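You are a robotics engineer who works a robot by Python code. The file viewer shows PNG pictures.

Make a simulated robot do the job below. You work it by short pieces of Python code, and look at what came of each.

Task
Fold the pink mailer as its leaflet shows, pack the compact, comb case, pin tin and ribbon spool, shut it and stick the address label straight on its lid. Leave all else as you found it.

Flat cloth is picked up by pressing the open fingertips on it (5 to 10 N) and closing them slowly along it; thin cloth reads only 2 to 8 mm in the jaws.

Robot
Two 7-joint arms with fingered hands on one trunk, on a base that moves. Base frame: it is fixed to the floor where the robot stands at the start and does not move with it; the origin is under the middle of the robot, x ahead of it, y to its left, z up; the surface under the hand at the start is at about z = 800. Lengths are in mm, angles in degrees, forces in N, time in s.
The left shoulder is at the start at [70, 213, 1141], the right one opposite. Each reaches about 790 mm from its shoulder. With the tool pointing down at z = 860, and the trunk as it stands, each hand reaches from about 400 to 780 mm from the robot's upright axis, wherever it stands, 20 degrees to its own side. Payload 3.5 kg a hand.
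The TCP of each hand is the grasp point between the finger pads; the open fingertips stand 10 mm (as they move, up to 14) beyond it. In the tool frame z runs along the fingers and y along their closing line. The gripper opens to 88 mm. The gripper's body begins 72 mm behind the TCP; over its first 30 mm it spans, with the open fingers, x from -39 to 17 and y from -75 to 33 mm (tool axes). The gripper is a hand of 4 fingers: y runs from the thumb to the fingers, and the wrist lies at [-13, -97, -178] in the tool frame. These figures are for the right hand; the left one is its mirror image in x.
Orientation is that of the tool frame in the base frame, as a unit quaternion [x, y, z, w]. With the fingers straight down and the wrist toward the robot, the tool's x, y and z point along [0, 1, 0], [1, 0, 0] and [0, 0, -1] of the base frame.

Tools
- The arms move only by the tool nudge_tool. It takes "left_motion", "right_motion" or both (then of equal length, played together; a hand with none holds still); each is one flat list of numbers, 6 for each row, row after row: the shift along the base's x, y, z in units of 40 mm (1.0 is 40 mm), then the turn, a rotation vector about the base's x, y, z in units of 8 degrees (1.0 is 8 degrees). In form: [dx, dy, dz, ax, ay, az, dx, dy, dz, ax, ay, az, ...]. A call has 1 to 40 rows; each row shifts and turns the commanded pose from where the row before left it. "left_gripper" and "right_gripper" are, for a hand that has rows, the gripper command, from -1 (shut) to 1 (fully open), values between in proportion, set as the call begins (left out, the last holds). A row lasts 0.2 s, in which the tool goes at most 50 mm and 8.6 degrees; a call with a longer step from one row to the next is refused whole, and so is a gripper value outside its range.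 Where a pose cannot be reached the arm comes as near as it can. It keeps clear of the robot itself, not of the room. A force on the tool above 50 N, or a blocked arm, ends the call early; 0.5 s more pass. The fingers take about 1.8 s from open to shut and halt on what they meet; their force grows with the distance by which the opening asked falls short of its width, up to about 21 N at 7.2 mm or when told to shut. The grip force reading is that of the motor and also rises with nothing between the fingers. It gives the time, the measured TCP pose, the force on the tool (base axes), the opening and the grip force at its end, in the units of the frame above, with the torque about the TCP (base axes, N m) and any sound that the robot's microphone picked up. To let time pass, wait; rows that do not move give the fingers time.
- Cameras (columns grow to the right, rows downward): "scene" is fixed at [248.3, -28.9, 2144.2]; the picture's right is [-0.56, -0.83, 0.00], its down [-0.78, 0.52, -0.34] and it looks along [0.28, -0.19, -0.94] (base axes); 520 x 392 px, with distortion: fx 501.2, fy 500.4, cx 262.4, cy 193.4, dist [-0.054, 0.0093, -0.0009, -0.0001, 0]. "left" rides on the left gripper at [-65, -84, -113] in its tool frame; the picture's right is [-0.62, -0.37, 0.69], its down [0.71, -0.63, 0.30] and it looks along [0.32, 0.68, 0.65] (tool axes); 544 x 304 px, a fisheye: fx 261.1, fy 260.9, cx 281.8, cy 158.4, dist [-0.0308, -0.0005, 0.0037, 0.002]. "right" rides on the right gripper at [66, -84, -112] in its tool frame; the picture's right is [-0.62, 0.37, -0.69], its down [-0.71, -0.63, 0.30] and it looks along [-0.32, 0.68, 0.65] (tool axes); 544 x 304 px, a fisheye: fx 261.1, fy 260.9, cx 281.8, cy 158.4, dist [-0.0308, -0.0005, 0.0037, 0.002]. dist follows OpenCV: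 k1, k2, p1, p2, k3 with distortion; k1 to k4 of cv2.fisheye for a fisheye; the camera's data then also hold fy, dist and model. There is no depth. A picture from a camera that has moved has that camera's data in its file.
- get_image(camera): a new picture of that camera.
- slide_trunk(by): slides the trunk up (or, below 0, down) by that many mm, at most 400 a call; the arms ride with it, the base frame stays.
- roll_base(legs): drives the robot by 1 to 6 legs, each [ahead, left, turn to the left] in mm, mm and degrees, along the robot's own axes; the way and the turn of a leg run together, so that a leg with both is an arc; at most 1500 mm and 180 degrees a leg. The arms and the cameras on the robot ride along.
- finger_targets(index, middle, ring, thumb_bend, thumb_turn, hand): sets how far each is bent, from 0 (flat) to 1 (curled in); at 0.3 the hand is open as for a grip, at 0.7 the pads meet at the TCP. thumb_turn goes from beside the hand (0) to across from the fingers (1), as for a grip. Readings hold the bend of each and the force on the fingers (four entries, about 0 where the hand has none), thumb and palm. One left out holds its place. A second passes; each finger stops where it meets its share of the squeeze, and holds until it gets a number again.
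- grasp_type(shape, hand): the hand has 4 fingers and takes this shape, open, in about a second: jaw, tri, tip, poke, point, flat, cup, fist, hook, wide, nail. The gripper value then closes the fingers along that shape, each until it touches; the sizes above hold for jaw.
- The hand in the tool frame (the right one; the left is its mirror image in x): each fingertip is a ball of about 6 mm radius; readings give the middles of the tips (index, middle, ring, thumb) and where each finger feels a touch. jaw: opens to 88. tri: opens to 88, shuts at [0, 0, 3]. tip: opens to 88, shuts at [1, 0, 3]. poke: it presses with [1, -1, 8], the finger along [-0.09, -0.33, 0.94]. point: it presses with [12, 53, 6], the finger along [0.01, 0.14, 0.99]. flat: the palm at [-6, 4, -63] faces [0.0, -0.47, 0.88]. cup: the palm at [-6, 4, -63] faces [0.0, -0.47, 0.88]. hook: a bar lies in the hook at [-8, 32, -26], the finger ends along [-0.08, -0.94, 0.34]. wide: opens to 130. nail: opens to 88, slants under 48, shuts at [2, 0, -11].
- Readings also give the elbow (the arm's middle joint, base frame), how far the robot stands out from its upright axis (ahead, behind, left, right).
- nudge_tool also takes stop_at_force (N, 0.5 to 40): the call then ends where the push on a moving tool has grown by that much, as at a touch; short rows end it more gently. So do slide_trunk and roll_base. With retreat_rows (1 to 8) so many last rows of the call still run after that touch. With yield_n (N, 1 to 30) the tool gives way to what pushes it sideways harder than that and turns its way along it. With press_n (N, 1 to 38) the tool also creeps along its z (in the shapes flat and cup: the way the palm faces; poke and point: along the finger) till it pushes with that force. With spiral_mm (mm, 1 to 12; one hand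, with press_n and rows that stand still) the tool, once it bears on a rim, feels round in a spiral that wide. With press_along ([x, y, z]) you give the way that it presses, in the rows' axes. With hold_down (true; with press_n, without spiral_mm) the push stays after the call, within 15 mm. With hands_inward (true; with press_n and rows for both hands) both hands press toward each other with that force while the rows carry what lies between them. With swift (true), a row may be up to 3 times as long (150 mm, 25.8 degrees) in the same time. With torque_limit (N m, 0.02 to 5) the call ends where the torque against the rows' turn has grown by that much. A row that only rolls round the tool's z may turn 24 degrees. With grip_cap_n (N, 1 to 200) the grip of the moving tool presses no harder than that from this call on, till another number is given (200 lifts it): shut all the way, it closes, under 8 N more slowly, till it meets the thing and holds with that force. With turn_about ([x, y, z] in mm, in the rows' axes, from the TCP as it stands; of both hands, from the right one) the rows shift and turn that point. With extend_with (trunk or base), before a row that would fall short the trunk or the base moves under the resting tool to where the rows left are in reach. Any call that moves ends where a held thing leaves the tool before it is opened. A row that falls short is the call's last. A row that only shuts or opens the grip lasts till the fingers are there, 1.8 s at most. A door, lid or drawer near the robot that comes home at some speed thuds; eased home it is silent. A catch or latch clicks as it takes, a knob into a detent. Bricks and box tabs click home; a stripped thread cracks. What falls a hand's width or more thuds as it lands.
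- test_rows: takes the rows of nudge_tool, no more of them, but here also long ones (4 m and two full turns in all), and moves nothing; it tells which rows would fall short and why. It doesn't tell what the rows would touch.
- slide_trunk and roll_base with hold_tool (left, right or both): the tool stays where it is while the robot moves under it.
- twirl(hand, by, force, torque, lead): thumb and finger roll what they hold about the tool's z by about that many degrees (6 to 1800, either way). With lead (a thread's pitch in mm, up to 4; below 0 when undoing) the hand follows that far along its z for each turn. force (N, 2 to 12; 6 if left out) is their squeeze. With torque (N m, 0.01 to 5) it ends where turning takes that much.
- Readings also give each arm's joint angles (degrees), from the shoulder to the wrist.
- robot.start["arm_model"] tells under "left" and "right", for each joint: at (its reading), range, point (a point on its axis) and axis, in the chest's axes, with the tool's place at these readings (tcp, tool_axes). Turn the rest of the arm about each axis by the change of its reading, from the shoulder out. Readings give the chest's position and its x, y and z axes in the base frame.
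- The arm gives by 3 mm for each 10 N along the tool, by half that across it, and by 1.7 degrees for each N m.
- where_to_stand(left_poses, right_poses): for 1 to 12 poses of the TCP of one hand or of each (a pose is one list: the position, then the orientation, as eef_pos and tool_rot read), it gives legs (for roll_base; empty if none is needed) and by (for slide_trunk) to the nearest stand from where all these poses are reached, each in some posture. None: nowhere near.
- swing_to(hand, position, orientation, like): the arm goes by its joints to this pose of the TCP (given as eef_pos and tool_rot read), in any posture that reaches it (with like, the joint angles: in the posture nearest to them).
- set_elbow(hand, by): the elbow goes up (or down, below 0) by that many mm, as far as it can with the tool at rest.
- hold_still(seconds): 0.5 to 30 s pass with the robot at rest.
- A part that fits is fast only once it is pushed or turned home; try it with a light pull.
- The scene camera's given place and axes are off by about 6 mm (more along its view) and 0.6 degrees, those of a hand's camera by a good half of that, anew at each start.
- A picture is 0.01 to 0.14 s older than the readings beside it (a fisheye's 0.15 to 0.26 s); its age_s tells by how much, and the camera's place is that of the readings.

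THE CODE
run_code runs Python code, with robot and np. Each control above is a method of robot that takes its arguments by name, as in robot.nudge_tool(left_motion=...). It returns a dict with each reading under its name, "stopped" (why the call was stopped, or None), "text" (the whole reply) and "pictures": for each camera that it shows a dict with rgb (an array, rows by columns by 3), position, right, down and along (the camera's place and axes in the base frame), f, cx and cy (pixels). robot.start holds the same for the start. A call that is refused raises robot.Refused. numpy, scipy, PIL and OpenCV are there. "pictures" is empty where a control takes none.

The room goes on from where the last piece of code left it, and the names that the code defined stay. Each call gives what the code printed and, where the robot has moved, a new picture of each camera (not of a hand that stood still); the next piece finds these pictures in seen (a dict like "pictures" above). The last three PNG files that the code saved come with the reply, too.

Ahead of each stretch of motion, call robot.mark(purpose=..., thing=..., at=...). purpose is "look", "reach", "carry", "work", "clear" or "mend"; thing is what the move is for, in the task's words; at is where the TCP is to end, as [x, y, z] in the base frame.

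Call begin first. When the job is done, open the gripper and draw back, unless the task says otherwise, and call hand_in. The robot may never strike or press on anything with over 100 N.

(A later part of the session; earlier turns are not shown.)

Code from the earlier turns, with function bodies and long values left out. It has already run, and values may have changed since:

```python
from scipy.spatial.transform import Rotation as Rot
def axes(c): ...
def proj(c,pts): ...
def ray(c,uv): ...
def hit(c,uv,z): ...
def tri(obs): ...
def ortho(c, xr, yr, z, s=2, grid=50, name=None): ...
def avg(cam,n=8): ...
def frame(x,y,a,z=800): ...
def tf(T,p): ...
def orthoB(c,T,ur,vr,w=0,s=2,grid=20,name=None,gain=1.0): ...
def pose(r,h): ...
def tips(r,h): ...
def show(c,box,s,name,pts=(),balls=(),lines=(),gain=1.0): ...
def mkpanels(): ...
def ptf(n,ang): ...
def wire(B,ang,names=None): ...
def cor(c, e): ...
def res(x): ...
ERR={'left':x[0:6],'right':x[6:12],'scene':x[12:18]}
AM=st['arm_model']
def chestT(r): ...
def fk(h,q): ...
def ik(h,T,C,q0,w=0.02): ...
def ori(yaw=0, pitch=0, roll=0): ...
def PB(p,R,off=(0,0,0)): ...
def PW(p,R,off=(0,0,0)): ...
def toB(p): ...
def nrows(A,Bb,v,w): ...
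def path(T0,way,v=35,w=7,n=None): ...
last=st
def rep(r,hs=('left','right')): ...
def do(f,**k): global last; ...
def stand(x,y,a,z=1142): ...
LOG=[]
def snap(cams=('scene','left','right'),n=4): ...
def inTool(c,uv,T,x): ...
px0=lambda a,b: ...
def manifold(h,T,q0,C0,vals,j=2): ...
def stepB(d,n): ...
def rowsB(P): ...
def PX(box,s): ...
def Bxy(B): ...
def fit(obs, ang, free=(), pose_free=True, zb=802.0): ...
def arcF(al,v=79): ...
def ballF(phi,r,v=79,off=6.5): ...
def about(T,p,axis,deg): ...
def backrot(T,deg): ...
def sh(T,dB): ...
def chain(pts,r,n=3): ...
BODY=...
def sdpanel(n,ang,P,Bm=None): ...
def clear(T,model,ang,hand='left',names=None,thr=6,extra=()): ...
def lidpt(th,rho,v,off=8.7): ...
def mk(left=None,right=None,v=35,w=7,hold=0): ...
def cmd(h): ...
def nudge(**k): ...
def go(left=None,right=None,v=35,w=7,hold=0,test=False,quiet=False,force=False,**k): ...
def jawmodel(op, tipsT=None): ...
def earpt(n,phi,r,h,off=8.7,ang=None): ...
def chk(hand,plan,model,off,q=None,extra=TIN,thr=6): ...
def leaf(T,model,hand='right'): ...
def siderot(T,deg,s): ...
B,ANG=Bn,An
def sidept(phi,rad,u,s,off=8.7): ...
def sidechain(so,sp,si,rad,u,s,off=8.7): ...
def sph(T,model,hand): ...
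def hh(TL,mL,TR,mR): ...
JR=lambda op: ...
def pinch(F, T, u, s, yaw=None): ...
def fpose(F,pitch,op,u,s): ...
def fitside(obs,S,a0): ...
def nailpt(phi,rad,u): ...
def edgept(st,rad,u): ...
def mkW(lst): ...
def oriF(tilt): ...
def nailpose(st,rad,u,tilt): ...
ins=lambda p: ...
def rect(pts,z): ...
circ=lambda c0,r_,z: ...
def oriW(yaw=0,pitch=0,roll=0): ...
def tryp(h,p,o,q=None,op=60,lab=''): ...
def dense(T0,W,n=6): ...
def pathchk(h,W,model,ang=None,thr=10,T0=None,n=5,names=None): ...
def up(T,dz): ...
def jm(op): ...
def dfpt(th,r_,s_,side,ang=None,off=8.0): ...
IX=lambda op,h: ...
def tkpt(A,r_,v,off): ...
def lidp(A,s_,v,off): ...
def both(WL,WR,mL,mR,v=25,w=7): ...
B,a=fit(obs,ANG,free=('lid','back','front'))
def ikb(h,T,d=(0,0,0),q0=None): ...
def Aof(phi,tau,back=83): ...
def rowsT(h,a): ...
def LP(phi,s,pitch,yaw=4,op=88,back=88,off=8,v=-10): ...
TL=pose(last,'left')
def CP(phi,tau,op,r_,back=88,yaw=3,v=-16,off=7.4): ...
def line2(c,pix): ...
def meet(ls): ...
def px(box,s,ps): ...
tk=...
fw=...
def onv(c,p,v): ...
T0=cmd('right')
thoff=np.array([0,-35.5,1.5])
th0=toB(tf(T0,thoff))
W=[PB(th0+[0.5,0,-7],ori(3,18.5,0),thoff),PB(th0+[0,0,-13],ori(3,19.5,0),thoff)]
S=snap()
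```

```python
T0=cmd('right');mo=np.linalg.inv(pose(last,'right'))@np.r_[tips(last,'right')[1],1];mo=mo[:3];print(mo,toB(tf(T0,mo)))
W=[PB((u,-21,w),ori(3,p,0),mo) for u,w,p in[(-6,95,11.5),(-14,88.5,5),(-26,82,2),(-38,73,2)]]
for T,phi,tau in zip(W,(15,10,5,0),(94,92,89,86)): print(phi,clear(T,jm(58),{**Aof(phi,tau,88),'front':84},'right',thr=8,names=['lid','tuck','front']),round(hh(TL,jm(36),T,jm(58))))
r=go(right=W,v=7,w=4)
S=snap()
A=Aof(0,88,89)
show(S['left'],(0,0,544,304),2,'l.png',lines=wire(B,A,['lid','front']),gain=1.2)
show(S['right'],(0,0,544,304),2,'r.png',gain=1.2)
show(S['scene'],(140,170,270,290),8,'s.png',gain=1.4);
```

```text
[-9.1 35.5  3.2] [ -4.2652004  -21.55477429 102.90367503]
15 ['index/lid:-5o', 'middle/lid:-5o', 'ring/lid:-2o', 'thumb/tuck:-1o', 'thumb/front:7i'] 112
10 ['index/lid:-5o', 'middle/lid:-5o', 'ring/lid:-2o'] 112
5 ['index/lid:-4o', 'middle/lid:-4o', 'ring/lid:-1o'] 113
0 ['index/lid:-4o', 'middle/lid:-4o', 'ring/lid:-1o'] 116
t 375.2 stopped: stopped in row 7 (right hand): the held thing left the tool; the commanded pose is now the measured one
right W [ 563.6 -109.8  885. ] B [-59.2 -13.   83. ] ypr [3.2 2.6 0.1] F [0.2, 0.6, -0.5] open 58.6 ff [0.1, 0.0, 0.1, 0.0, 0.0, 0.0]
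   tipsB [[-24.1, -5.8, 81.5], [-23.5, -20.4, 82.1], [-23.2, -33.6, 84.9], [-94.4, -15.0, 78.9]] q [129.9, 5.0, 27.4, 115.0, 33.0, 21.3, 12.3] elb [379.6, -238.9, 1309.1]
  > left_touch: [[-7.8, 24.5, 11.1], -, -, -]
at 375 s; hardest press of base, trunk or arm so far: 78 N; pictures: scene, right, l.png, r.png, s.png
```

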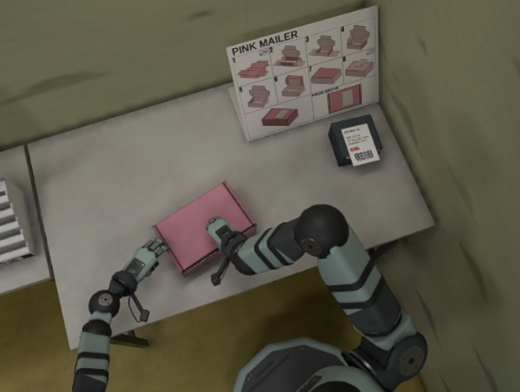

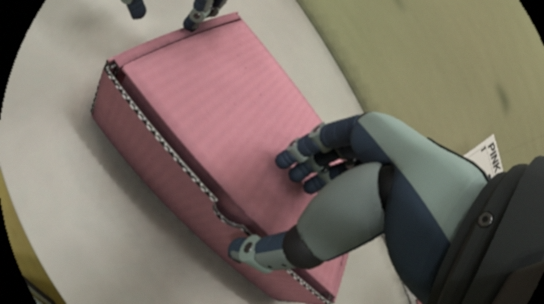

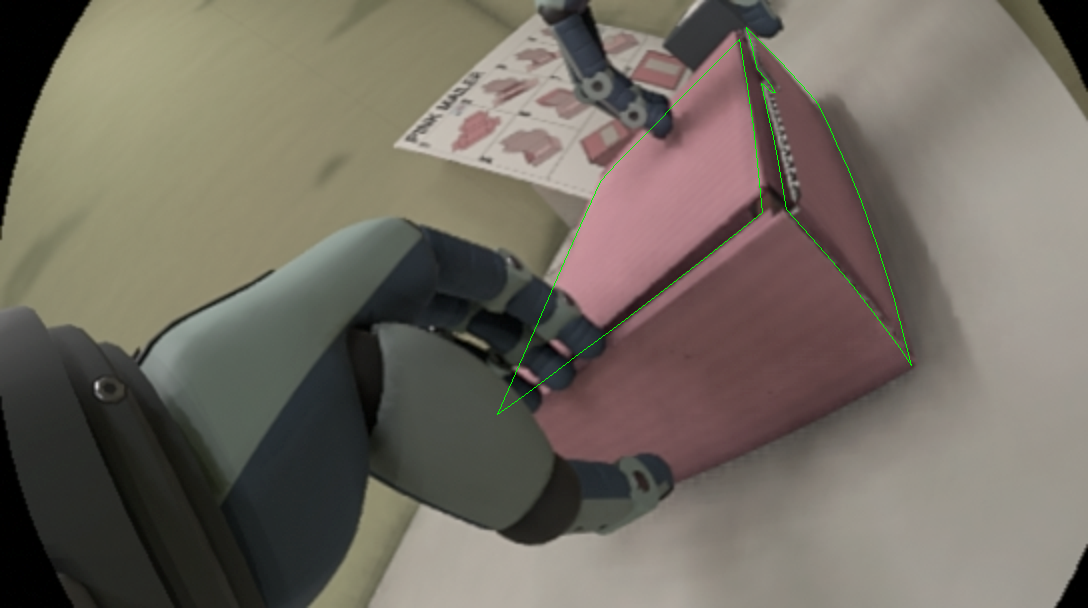

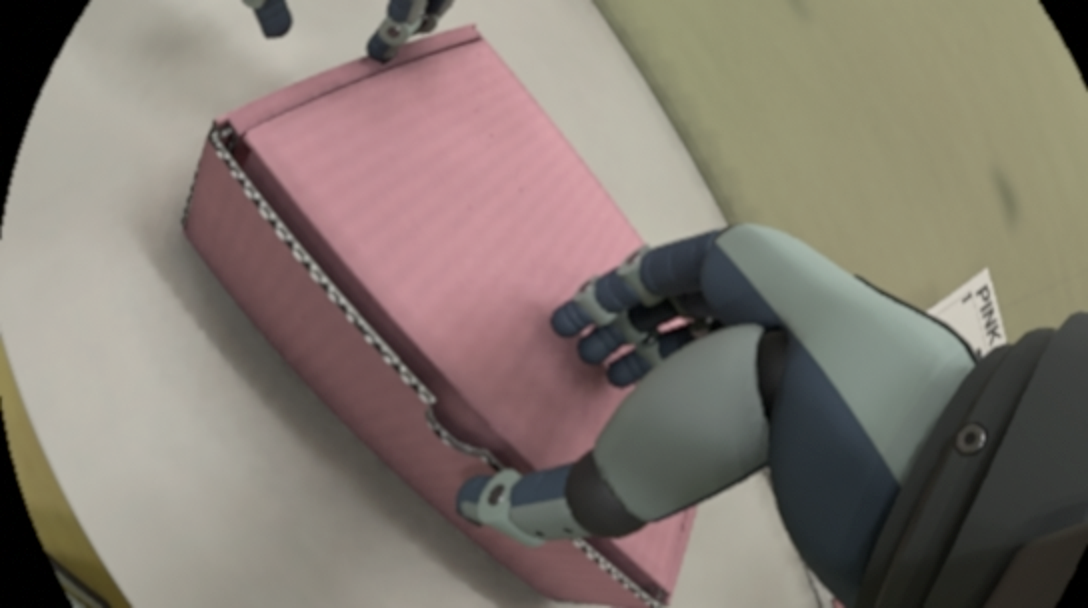

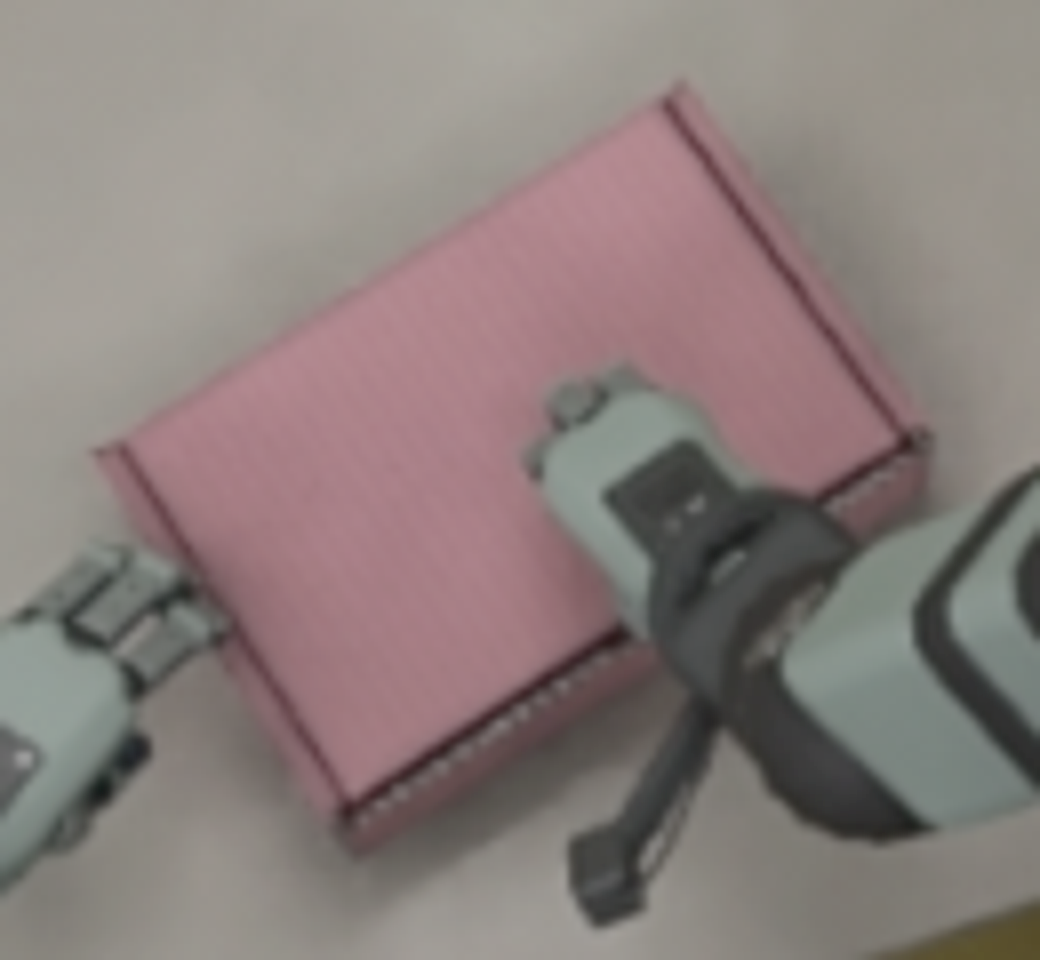

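```python
robot.mark(purpose='work',thing='lid of the pink mailer (press it home)',at=up(pose(last,'right'),-12)[:3,3].round().tolist())
r=nudge(right_motion=[-0.1,0,0,0,0,0]*2+[0]*6*5,press_n=10,press_along=[0,0,-1]);rep(r)
S=snap()
show(S['left'],(0,0,544,304),2,'l.png',lines=wire(B,A,['lid','front']),gain=1.2)
show(S['right'],(0,0,544,304),2,'r.png',gain=1.2)
show(S['scene'],(310,100,400,180),11,'s.png',gain=1.4);
```

```text
t 377.0 stopped: None
left W [615.7  39.1 866.9] B [ -7.3 136.   64.9] ypr [-65.1  28.2   0.5] F [-0.8, 1.5, 21.9] open 36.6 ff [21.7, 0.0, 0.1, 0.0, 0.1, 0.0]
   tipsB [[-2.0, 113.1, 73.3], [11.0, 119.1, 74.3], [22.9, 125.8, 76.4], [-16.3, 154.8, 51.9]] q [93.7, 23.8, 42.9, 70.3, -23.3, -25.7, -82.4] elb [337.6, 302.6, 1136.9]
right W [ 558.2 -111.1  874.7] B [-64.6 -14.3  72.7] ypr [2.9 3.7 0.2] F [-0.3, -0.4, 9.6] open 58.6 ff [0.0, 9.1, 0.0, 0.1, 0.0, 0.0]
   tipsB [[-29.4, -7.3, 71.9], [-28.9, -21.9, 72.4], [-28.8, -35.1, 75.3], [-99.7, -16.2, 67.9]] q [128.2, 4.0, 27.2, 116.0, 33.6, 24.6, 14.2] elb [381.4, -233.8, 1302.1]
  > left_mean force: [-2.03, 1.07, 21.53]
  > left_touch: [[-7.4, 25.6, 9.8], -, -, -]
  > right_mean force: [0.4, -0.17, 5.86]
  > right_touch: [-, [-8.8, 35.4, 10.4], -, -]
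at 377 s; hardest press of base, trunk or arm so far: 78 N; pictures: scene, right, l.png, r.png, s.png
```

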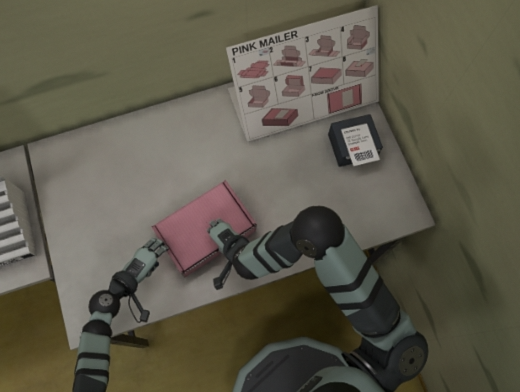

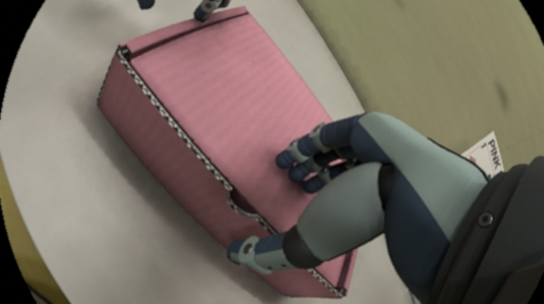

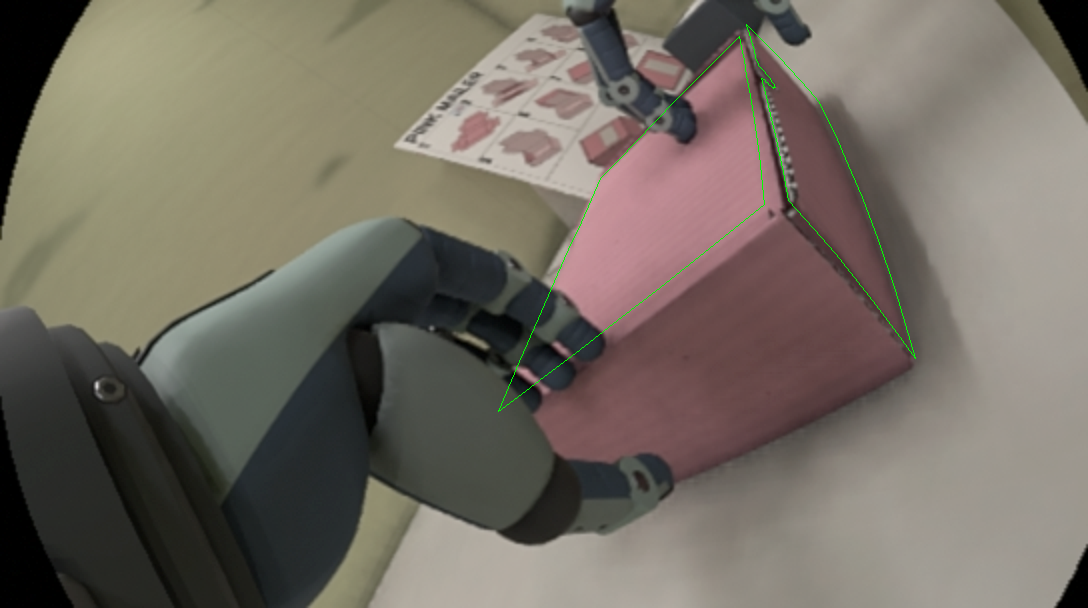

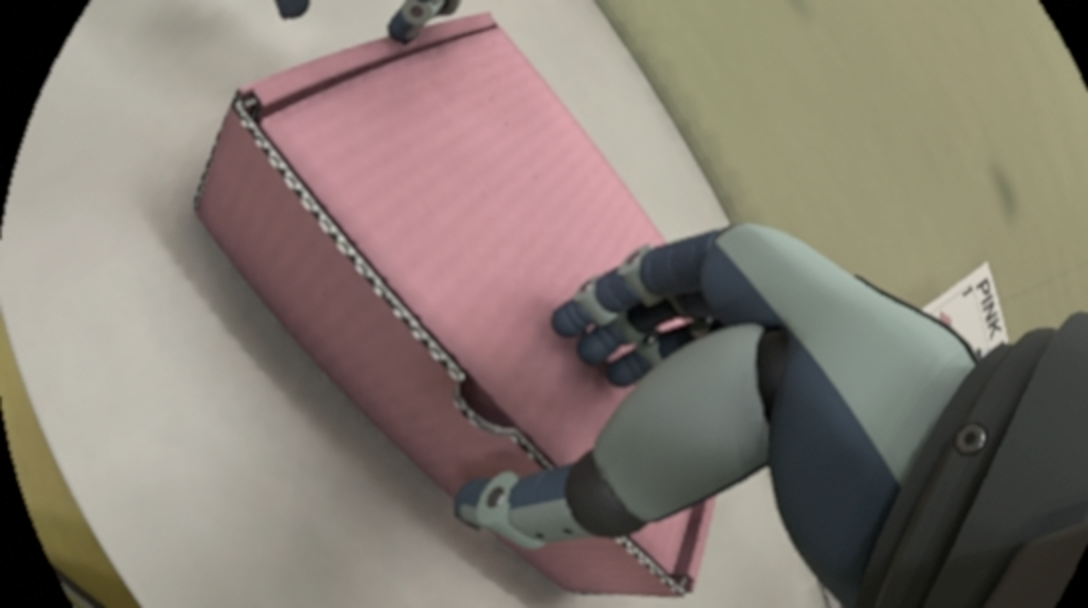

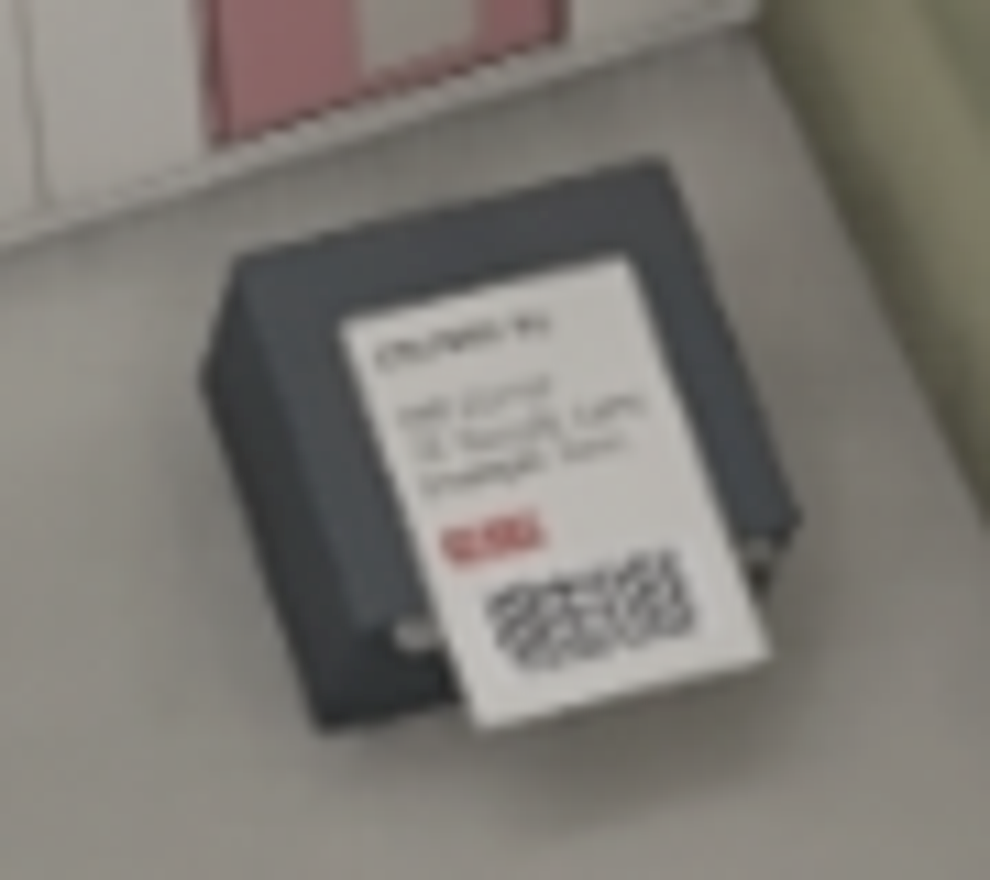

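```python
Sc=S['scene']
lc=px((310,100),11,[(341,322),(627,256),(771,657),(479,729)])
for z in(850,860,870,880):
    P=np.array([hit(Sc,p,z) for p in lc]);print(z,P[:,:2].round().tolist(),[round(np.linalg.norm(P[i]-P[(i+1)%4]),1) for i in range(4)],[round(np.degrees(np.arctan2(*(P[i]-P[j])[1::-1])),1) for i,j in((0,3),(1,2))])
print('foot',hit(Sc,px((310,100),11,[(322,732)])[0],800.6).round(),hit(Sc,px((310,100),11,[(200,378)])[0],800.6).round())
f0=hit(Sc,px((310,100),11,[(200,378)])[0],800.6)
for z in(850,860,870,880): print(z,hit(Sc,px((310,100),11,[(238,260)])[0],z).round(),hit(Sc,px((310,100),11,[(362,622)])[0],z).round())
P=np.array([hit(Sc,p,865) for p in lc]);cand=[]
for i,(nm_,c,ls) in enumerate(LOG):
    if nm_=='scene': continue
    c=cor(c,ERR[nm_]);uv=proj(c,P)
    if (uv[:,0]>20).all() and (uv[:,0]<524).all() and (uv[:,1]>0).all() and (uv[:,1]<304).all(): cand.append((i,nm_,ls['clock'],round(np.linalg.norm(c['position']-P.mean(0))),c['position'].round().tolist(),uv.mean(0).round().tolist()))
for c in sorted(cand,key=lambda c:c[3])[:25]: print(c)
```

```text
850 [[657.0, -574.0], [631.0, -648.0], [520.0, -609.0], [546.0, -535.0]] [np.float64(78.4), np.float64(117.3), np.float64(78.4), np.float64(117.8)] [np.float64(-19.4), np.float64(-19.4)]
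860 [[654.0, -570.0], [628.0, -643.0], [518.0, -604.0], [544.0, -531.0]] [np.float64(77.8), np.float64(116.4), np.float64(77.8), np.float64(116.9)] [np.float64(-19.4), np.float64(-19.4)]
870 [[651.0, -565.0], [625.0, -638.0], [516.0, -600.0], [541.0, -527.0]] [np.float64(77.2), np.float64(115.5), np.float64(77.2), np.float64(116.0)] [np.float64(-19.4), np.float64(-19.4)]
880 [[648.0, -561.0], [622.0, -633.0], [514.0, -595.0], [539.0, -523.0]] [np.float64(76.6), np.float64(114.6), np.float64(76.6), np.float64(115.1)] [np.float64(-19.4), np.float64(-19.4)]
foot [ 579. -519.  801.] [ 680. -553.  801.]
850 [ 686. -562.  850.] [ 586. -528.  850.]
860 [ 683. -558.  860.] [ 583. -524.  860.]
870 [ 680. -554.  870.] [ 581. -520.  870.]
880 [ 676. -550.  880.] [ 578. -516.  880.]
(189, 'right', 264.9, 308, [305.0, -471.0, 924.0], [433.0, 206.0])
(188, 'right', 259.4, 322, [300.0, -474.0, 966.0], [399.0, 212.0])
(173, 'left', 243.2, 692, [547.0, 100.0, 955.0], [257.0, 49.0])
(209, 'left', 312.4, 717, [551.0, 124.0, 973.0], [394.0, 17.0])
(66, 'left', 89.7, 752, [580.0, 166.0, 914.0], [262.0, 59.0])
(63, 'left', 88.0, 761, [608.0, 172.0, 944.0], [272.0, 48.0])
(54, 'left', 73.8, 781, [680.0, 182.0, 976.0], [281.0, 23.0])
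(205, 'left', 303.4, 819, [622.0, 228.0, 961.0], [373.0, 49.0])
(170, 'left', 239.0, 833, [549.0, 241.0, 970.0], [284.0, 63.0])
at 377 s; hardest press of base, trunk or arm so far: 78 N; pictures: none, as the robot has not moved
```

```python
P=np.array([hit(Sc,p,870) for p in lc])
for i,nme in((189,'r.png'),(173,'l.png'),(66,'s.png')):
    c=cor(LOG[i][1],ERR[LOG[i][0]]);uv=proj(c,P).mean(0);h=50 if i==189 else 40
    x0=int(max(0,uv[0]-h*1.3));y0=int(max(0,uv[1]-h));show(c,(x0,y0,min(544,x0+int(2.6*h)),min(304,y0+2*h)),8,nme,pts=P,gain=1.3)
```

```text
at 377 s; hardest press of base, trunk or arm so far: 78 N; pictures: r.png, l.png, s.png
```

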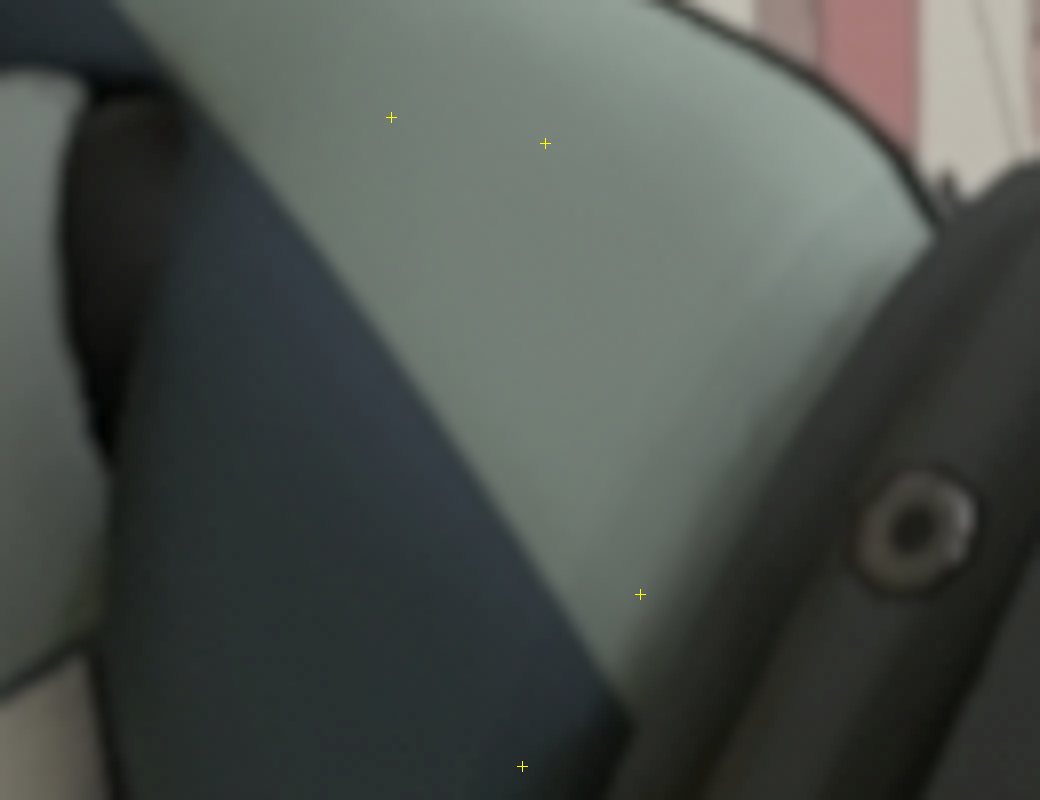

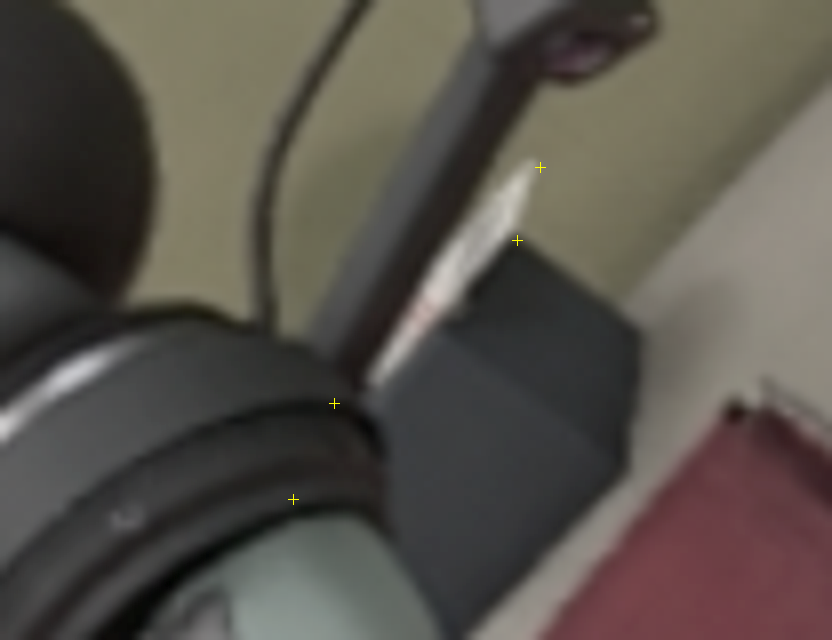

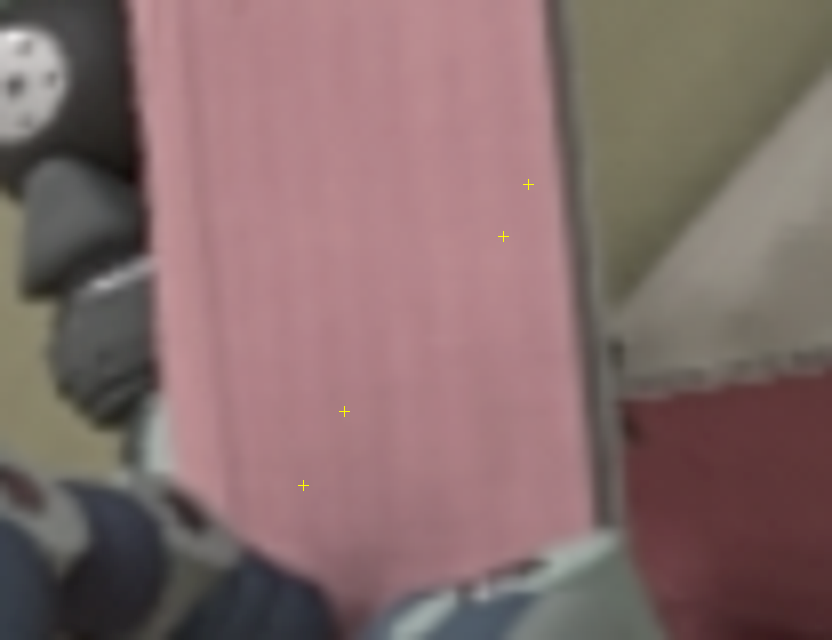

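```python
Pl=np.array([hit(Sc,p,872) for p in lc]);LY=-19.4;le=np.array([np.cos(np.radians(LY)),np.sin(np.radians(LY)),0]);ll=np.array([-le[1],le[0],0])
LF=Pl[2:].mean(0);print(LF)
def wall(p): return (np.array(p)[...,:2]-[270,-640])@np.array([0.248,0.969])
def TG(pitch,ins_=14,dz=0): return PW(LF+le*ins_+[0,0,dz],oriW(LY,pitch,0),(0,0,3))
def TP(pitch,tilt,vv=-15,uf=58,wl=69,ins_=14):
    L=116-ins_;return PB((uf-L*np.cos(np.radians(tilt)),vv,wl+L*np.sin(np.radians(tilt))),ori(0,pitch,0),(0,0,3))
q0=np.array(last['right_joint angles'])
for d in[(0,0,0),(0,0,-80),(0,0,-160),(-80,0,-80)]:
    CH=chestT(last).copy();CH[:3,3]+=CH[:3,:3]@np.array(d,float)
    for nm_,T in[('g55',TG(55)),('g65',TG(65)),('p60',TP(60,28)),('p70',TP(70,20))]:
        q,e,pp=ik('right',T,CH,q0);print(d,nm_,q.round(),round(e,1),'elb',pp[3].round(),'wall',round(wall(pp[3])),'wrist',tf(T,[-13,-97,-178]).round())
print(BODY)
```

```text
[ 528.23129674 -562.53752174  872.        ]
(0, 0, 0) g55 [ 97.  29. -27. 102.  24.  99.  48.] 0.0 elb [ 400. -379. 1149.] wall 285 wrist [ 345. -512.  896.]
(0, 0, 0) g65 [ 94.  37. -18.  96.  24. 108.  40.] 0.0 elb [ 383. -412. 1131.] wall 249 wrist [ 344. -511.  861.]
(0, 0, 0) p60 [110. -20.  14. 106.  81.  61.  75.] 76.2 elb [ 379. -115. 1211.] wall 535 wrist [ 385. -125.  925.]
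(0, 0, 0) p70 [100.   5.  21. 108.   0. 112. -22.] 27.9 elb [ 423. -234. 1166.] wall 432 wrist [ 382. -125.  877.]
(0, 0, -80) g55 [108.  21. -39. 113.  28.  98.  58.] 0.0 elb [ 405. -346. 1125.] wall 319 wrist [ 345. -512.  896.]
(0, 0, -80) g65 [110.  32. -30. 109.  27. 108.  46.] 0.0 elb [ 385. -395. 1123.] wall 266 wrist [ 344. -511.  861.]
(0, 0, -80) p60 [127. -20.  19. 119.  81.  56.  76.] 58.6 elb [ 345. -117. 1206.] wall 525 wrist [ 385. -125.  925.]
(0, 0, -80) p70 [113.  11.  25. 121.   0. 112. -28.] 17.2 elb [ 412. -261. 1151.] wall 402 wrist [ 382. -125.  877.]
(0, 0, -160) g55 [111.  10. -53. 120.  31.  95.  76.] 0.0 elb [ 410. -292. 1071.] wall 372 wrist [ 345. -512.  896.]
(0, 0, -160) g65 [121.  23. -41. 117.  30. 104.  57.] 0.0 elb [ 382. -358. 1101.] wall 301 wrist [ 344. -511.  861.]
(0, 0, -160) p60 [141. -20.  25. 127.  81.  51.  76.] 30.4 elb [ 302. -121. 1179.] wall 511 wrist [ 385. -125.  925.]
(0, 0, -160) p70 [139. -20.  21. 123.  81.  56.  76.] 76.9 elb [ 312. -121. 1169.] wall 513 wrist [ 382. -125.  877.]
(-80, 0, -80) g55 [107.  15. -40. 102.  14.  83.  48.] 0.0 elb [ 335. -323. 1121.] wall 323 wrist [ 345. -512.  896.]
(-80, 0, -80) g65 [108.  26. -27.  97.  24.  94.  42.] 0.0 elb [ 321. -376. 1117.] wall 268 wrist [ 344. -511.  861.]
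(-80, 0, -80) p60 [116. -20.  15. 100.  81.  59.  71.] 11.4 elb [ 292. -127. 1156.] wall 502 wrist [ 385. -125.  925.]
(-80, 0, -80) p70 [104.  14.  39. 103.  30. 103. -11.] 0.0 elb [ 341. -283. 1113.] wall 363 wrist [ 382. -125.  877.]
{'palm': [(-4, 22, -60, 12), (-4, 5, -72, 12), (-4, -12, -85, 12), (-4, -28, -97, 12), (10, 22, -60, 12), (10, 5, -72, 12), (10, -12, -85, 12), (10, -28, -97, 12), (24, 22, -60, 12), (24, 5, -72, 12), (24, -12, -85, 12), (24, -28, -97, 12)], 'wrist': [(13, -50, -115, 34), (13, -66, -136, 34), (13, -97, -178, 42)], 'cam': [(-68, -91, -120, 18), (-42, -84, -127, 7), (-22, -78, -134, 7)]}
at 377 s; hardest press of base, trunk or arm so far: 78 N; pictures: none, as the robot has not moved
```

```python
TLp=PB((48,-2,77),ori(-70,20,0),IX(36,'left'))
def margin(h,q):
    lo,hi=np.array(AM[h]['range']).T;return np.minimum(q-lo,hi-q).min()
res=[]
seedsR=[np.array([105,20,-20,100,20,90,40.]),np.array([100,10,30,95,30,90,0.])]
qL=np.array(last['left_joint angles'])
for dx in(-60,-120,-180):
  for dy in(-40,20,80):
    for dz in(-60,-140,-220):
        CH=chestT(last).copy();CH[:3,3]+=CH[:3,:3]@np.array([dx,dy,0.])+[0,0,dz];o=[]
        for T in(TG(58),TP(66,23)):
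            b=min((ik('right',T,CH,s) for s in seedsR),key=lambda b:b[1]*10-margin('right',b[0]));o.append((b[0].round().astype(int).tolist(),round(b[1],1),round(margin('right',b[0]))))
        b=ik('left',TLp,CH,qL);o.append((b[0].round().astype(int).tolist(),round(b[1],1),round(margin('left',b[0]))))
        res.append(((dx,dy,dz),o))
for d,o in sorted(res,key=lambda r:sum(x[1] for x in r[1])*10-min(x[2] for x in r[1]))[:10]: print(d,o)
```

```text
(-60, -40, -140) [([119, 11, -39, 117, 21, 88, 49], np.float64(0.0), 27), ([108, 21, 54, 113, 23, 100, -35], np.float64(0.0), 15), ([94, -8, 55, 11, 0, -63, -76], np.float64(17.5), 9)]
(-60, -40, -60) [([111, 23, -26, 108, 22, 94, 39], np.float64(0.0), 21), ([100, 13, 45, 105, 24, 104, -23], np.float64(0.0), 11), ([86, -7, 56, 11, 0, -58, -83], np.float64(21.3), 9)]
(-60, -40, -220) [([114, -8, -61, 121, 11, 82, 67], np.float64(0.0), 15), ([109, 30, 70, 116, 25, 94, -49], np.float64(0.0), 21), ([101, -7, 55, 11, 0, -67, -70], np.float64(22.4), 9)]
(-60, 20, -140) [([109, 11, -51, 106, 14, 86, 58], np.float64(0.0), 29), ([117, 24, 41, 117, 24, 96, -23], np.float64(0.0), 19), ([94, -13, 54, 11, 0, -57, -73], np.float64(30.3), 9)]
(-60, 20, -60) [([103, 22, -36, 98, 17, 89, 48], np.float64(0.0), 26), ([107, 16, 34, 109, 24, 102, -13], np.float64(0.0), 13), ([86, -13, 55, 11, 0, -52, -80], np.float64(34.2), 9)]
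(-60, 20, -220) [([105, 0, -73, 110, -6, 81, 62], np.float64(0.0), 23), ([118, 35, 60, 120, 39, 89, -29], np.float64(0.0), 24), ([101, -13, 54, 11, 0, -61, -67], np.float64(35.0), 9)]
(-60, 80, -140) [([101, 17, -59, 93, 6, 82, 60], np.float64(0.0), 33), ([126, 22, 25, 119, 28, 93, -5], np.float64(0.0), 22), ([94, -18, 53, 11, 0, -51, -70], np.float64(47.8), 5)]
(-60, 80, -60) [([95, 25, -44, 85, 11, 83, 52], np.float64(0.0), 32), ([112, 16, 21, 111, 25, 100, -1], np.float64(0.0), 15), ([86, -18, 54, 11, 0, -46, -77], np.float64(51.9), 5)]
(-60, 80, -220) [([103, 11, -77, 97, -16, 79, 56], np.float64(0.0), 34), ([137, 28, 33, 122, 40, 83, -4], np.float64(0.0), 22), ([101, -18, 53, 11, 0, -55, -64], np.float64(52.1), 5)]
(-120, -40, -140) [([120, 10, -37, 106, 6, 78, 33], np.float64(0.0), 33), ([109, 14, 52, 97, 39, 88, -15], np.float64(0.0), 27), ([93, -7, 55, 11, 0, -58, -78], np.float64(66.3), 9)]
at 377 s; hardest press of base, trunk or arm so far: 78 N; pictures: none, as the robot has not moved
```

```python
def CHof(dx,dy,dh,dz):
    CH=chestT(last).copy();CH[:3,3]+=CH[:3,:3]@np.array([dx,dy,0.])+[0,0,dz];CH[:3,:3]=Rot.from_euler('z',dh,degrees=True).as_matrix()@CH[:3,:3];return CH
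TLp=PB((48,-2,77),ori(-60,22,0),IX(36,'left'))
res=[]
for dx in(0,-50):
  for dy in(-40,20,80):
   for dh in(-15,-28):
    for dz in(0,-80,-150):
        CH=CHof(dx,dy,dh,dz);o=[]
        for T in(TG(58),TP(66,23)):
            b=min((ik('right',T,CH,s) for s in seedsR),key=lambda b:b[1]*10-margin('right',b[0]));o.append((b[0].round().astype(int).tolist(),float(round(b[1],1)),round(margin('right',b[0]))))
        b=ik('left',TLp,CH,qL);o.append((b[0].round().astype(int).tolist(),float(round(b[1],1)),round(margin('left',b[0]))))
        res.append(((dx,dy,dh,dz),o))
for d,o in sorted(res,key=lambda r:sum(x[1] for x in r[1])*10-min(x[2] for x in r[1]))[:12]: print(d,o)
```

```text
(-50, 80, -15, -150) [([108, 5, -52, 88, -17, 73, 32], 0.0, 28), ([124, 3, 34, 108, 31, 84, 0], 0.0, 26), ([109, 11, 48, 53, 0, -26, -60], 0.0, 34)]
(0, 80, -15, -150) [([103, 1, -58, 97, -4, 83, 52], 0.0, 24), ([124, 12, 38, 120, 28, 93, -10], 0.0, 22), ([115, 16, 48, 73, 2, -14, -60], 0.0, 39)]
(-50, 20, -15, -80) [([106, 4, -33, 94, 4, 81, 34], 0.0, 27), ([107, -1, 42, 99, 33, 93, -7], 0.0, 22), ([104, 20, 45, 62, -6, -21, -67], 0.0, 43)]
(-50, 80, -15, -80) [([100, 10, -42, 81, -7, 76, 33], 0.0, 33), ([113, -1, 29, 102, 30, 90, 3], 0.0, 22), ([100, 11, 48, 52, -4, -22, -64], 0.0, 34)]
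(-50, 20, -15, -150) [([113, -3, -45, 101, -6, 77, 36], 0.0, 20), ([115, 5, 50, 105, 36, 88, -11], 0.0, 27), ([113, 21, 45, 64, -3, -25, -63], 0.0, 44)]
(-50, -40, -15, -150) [([122, -4, -30, 111, 7, 80, 35], 0.0, 19), ([107, 2, 62, 100, 39, 91, -21], 0.0, 24), ([116, 29, 42, 70, -5, -27, -66], 0.0, 52)]
(0, 20, -15, -150) [([110, -5, -46, 109, 14, 86, 58], 0.0, 18), ([114, 12, 52, 118, 24, 97, -27], 0.0, 18), ([119, 26, 44, 82, -1, -15, -64], 0.0, 49)]
(-50, -40, -15, -80) [([112, 5, -18, 104, 22, 85, 38], 0.0, 28), ([101, -5, 51, 94, 35, 94, -15], 0.0, 18), ([107, 29, 41, 69, -9, -23, -70], 0.0, 52)]
(-50, 80, -15, 0) [([89, 17, -31, 69, -3, 76, 29], 0.0, 39), ([100, -6, 23, 91, 27, 94, 6], 0.0, 17), ([89, 8, 48, 42, -8, -22, -69], 0.0, 31)]
(0, -40, -15, -150) [([122, -3, -30, 119, 22, 89, 49], 0.0, 20), ([106, 7, 63, 113, 24, 100, -37], 0.0, 15), ([123, 34, 40, 87, -2, -18, -68], 0.0, 47)]
(0, 80, -15, -80) [([98, 8, -44, 90, 11, 85, 53], 0.0, 30), ([114, 5, 31, 114, 26, 100, -4], 0.0, 15), ([107, 16, 47, 72, -2, -10, -65], 0.0, 39)]
(0, 80, -28, -150) [([108, -6, -47, 86, -22, 72, 27], 0.0, 17), ([124, -8, 40, 108, 29, 84, 0], 0.0, 15), ([124, 36, 40, 90, 4, -7, -63], 0.0, 46)]
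at 377 s; hardest press of base, trunk or arm so far: 78 N; pictures: none, as the robot has not moved
```

```python
Tr=PB((-68,-40,150),ori(0,24,0));Tl2=up(sh(pose(last,'left'),(0,25,0)),60)
robot.mark(purpose='clear',thing='pink mailer',at=Tr[:3,3].round().tolist())
WRr=[up(pose(last,'right'),18),Tr];WLl=[up(pose(last,'left'),15),Tl2]
r=go(left=WLl,right=WRr,v=25,right_gripper=2*34/88-1)
S=snap()
ANG.update(Aof(0,88,89))
show(S['left'],(0,0,544,304),2,'l.png',lines=wire(B,ANG,['lid','front']),gain=1.2)
show(S['right'],(0,0,544,304),2,'r.png',gain=1.2)
show(S['scene'],(140,170,270,290),8,'s.png',gain=1.4);
```

```text
t 378.9 stopped: None
left W [612.8  65.5 901.2] B [-10.2 162.4  99.2] ypr [-65.2  28.2   0.4] F [0.8, 0.8, 0.3] open 36.5 ff [0.1, 0.1, 0.1, 0.0, 0.1, 0.0]
   tipsB [[-5.0, 139.5, 107.6], [8.1, 145.5, 108.5], [20.0, 152.1, 110.7], [-19.2, 181.2, 86.2]] q [100.2, 28.5, 41.0, 76.0, -22.7, -27.3, -81.6] elb [321.9, 321.3, 1168.3]
right W [ 553.9 -137.7  949.3] B [-68.8 -40.9 147.3] ypr [ 0.  24.1 -0.1] F [-0.8, 0.4, -0.1] open 32.9 ff [0.0, 0.1, 0.0, 0.1, 0.0, 0.0]
   tipsB [[-47.7, -36.5, 153.5], [-45.8, -50.0, 153.2], [-47.2, -64.1, 156.9], [-90.2, -40.1, 134.8]] q [137.6, -4.2, 27.6, 132.2, 52.4, 43.8, 42.9] elb [343.5, -194.8, 1341.6]
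at 379 s; hardest press of base, trunk or arm so far: 78 N; pictures: scene, right, left, l.png, r.png, s.png
```

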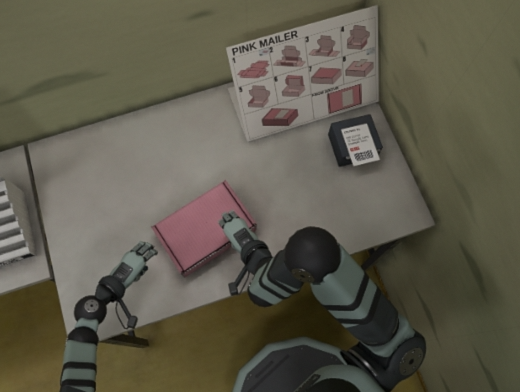

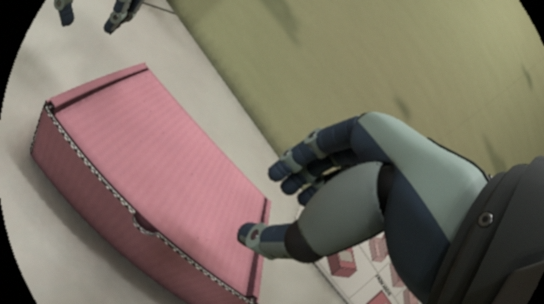

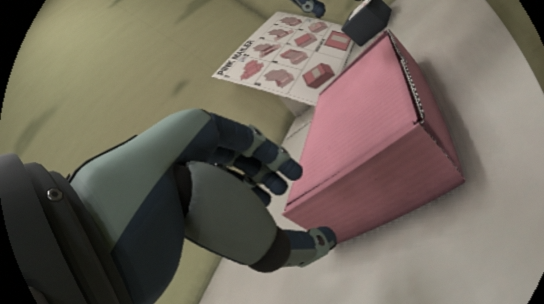

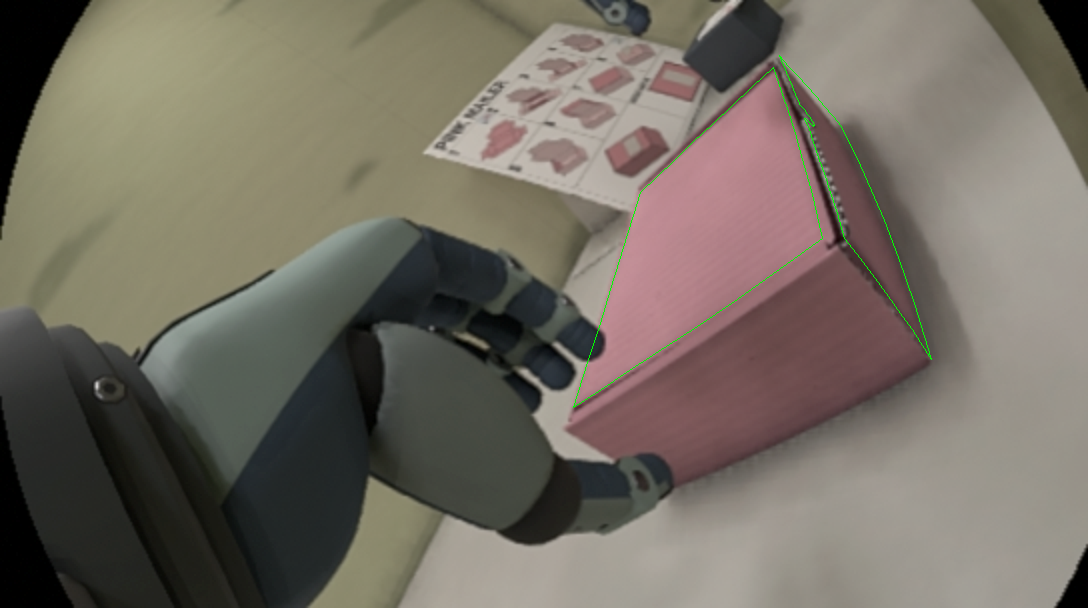

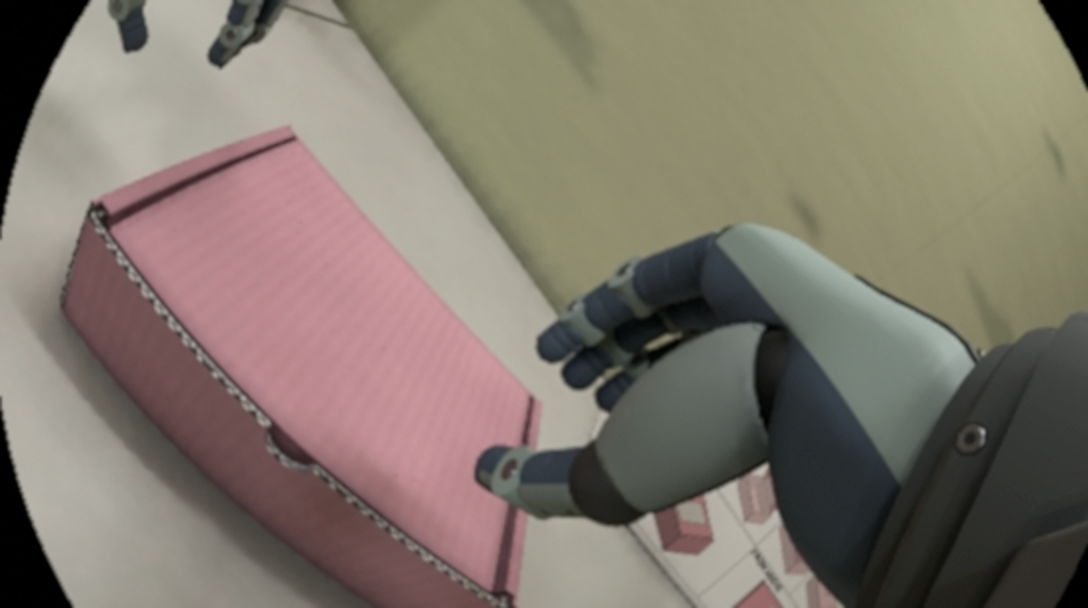

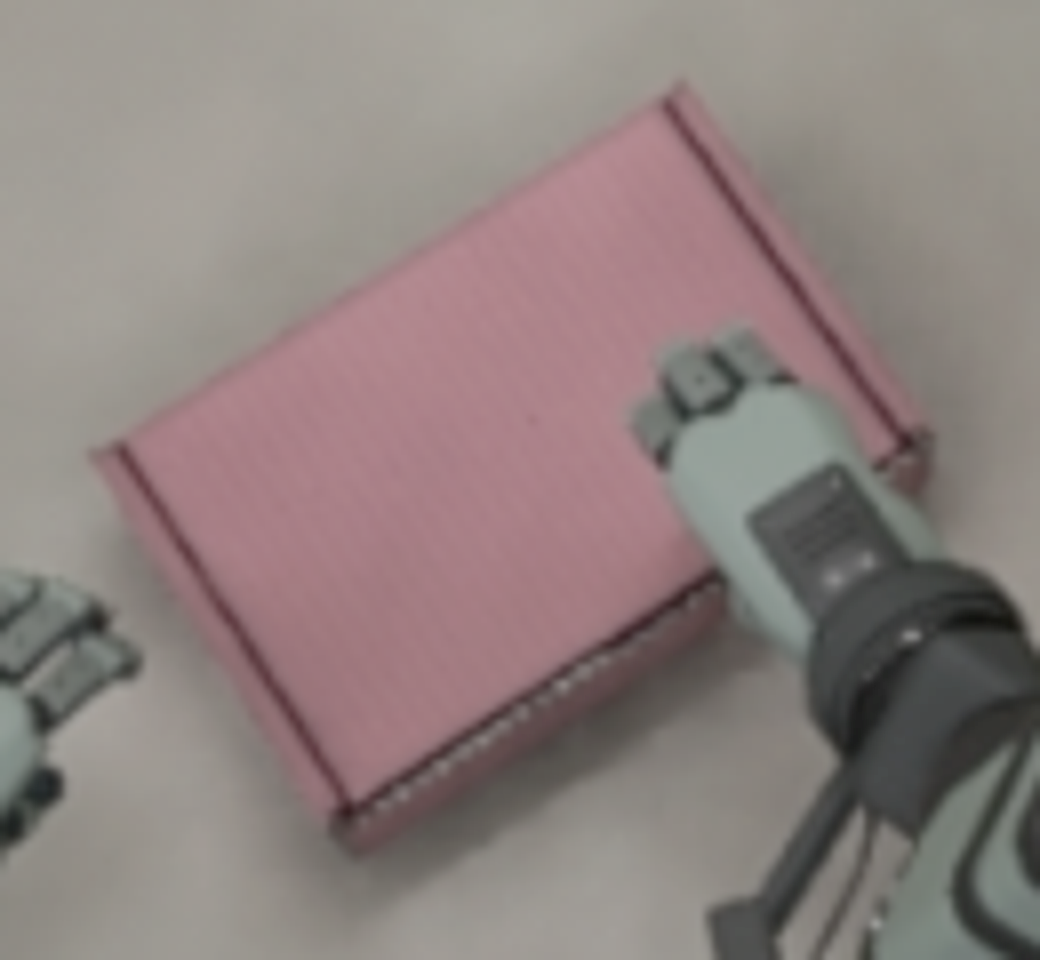

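```python
for d in[(-50,80,-15,0),(-50,100,-10,0),(-40,110,-12,0),(-60,110,-12,0),(-30,120,-10,0)]:
    CH=CHof(*d);o=[]
    for T in(TG(58),TP(66,23),TP(70,20)):
        b=min((ik('right',T,CH,s) for s in seedsR),key=lambda b:b[1]*10-margin('right',b[0]));o.append((b[0].round().astype(int).tolist(),float(round(b[1],1))))
    b=ik('left',TLp,CH,qL);o.append((b[0].round().astype(int).tolist(),float(round(b[1],1))))
    print(d,o)
print(last['chest position'],last['robot x, y, heading'])
show(S['scene'],(250,60,390,140),8,'s.png',gain=1.3);
```

```text
(-50, 80, -15, 0) [([89, 16, -31, 70, -3, 76, 29], 0.0), ([100, -6, 24, 91, 31, 95, 8], 0.0), ([97, -6, 22, 88, 28, 99, 6], 0.0), ([90, 8, 48, 44, -8, -21, -69], 0.0)]
(-50, 100, -10, 0) [([86, 21, -35, 67, 9, 77, 45], 0.0), ([101, 2, 20, 97, 28, 98, 9], 0.0), ([98, 1, 19, 94, 27, 103, 8], 0.0), ([79, -11, 55, 12, 0, -36, -75], 1.8)]
(-40, 110, -12, 0) [([85, 21, -36, 65, 8, 76, 45], 0.0), ([102, 0, 19, 97, 28, 98, 10], 0.0), ([98, -1, 18, 94, 26, 103, 9], 0.0), ([86, -3, 49, 32, -5, -25, -68], 0.0)]
(-60, 110, -12, 0) [([84, 21, -35, 61, 7, 72, 43], 0.0), ([101, -2, 18, 92, 30, 94, 13], 0.0), ([98, -3, 17, 89, 27, 99, 10], 0.0), ([79, -10, 55, 11, 0, -35, -75], 6.6)]
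(-30, 120, -10, 0) [([84, 24, -37, 65, 8, 78, 47], 0.0), ([103, 3, 17, 101, 26, 102, 9], 0.0), ([99, 3, 16, 98, 25, 106, 9], 0.0), ([84, -8, 50, 28, -4, -26, -68], 0.0)]
[37.0, -58.5, 1141.0] [33.8, -53.1, 7.9]
at 379 s; hardest press of base, trunk or arm so far: 78 N; pictures: s.png
```

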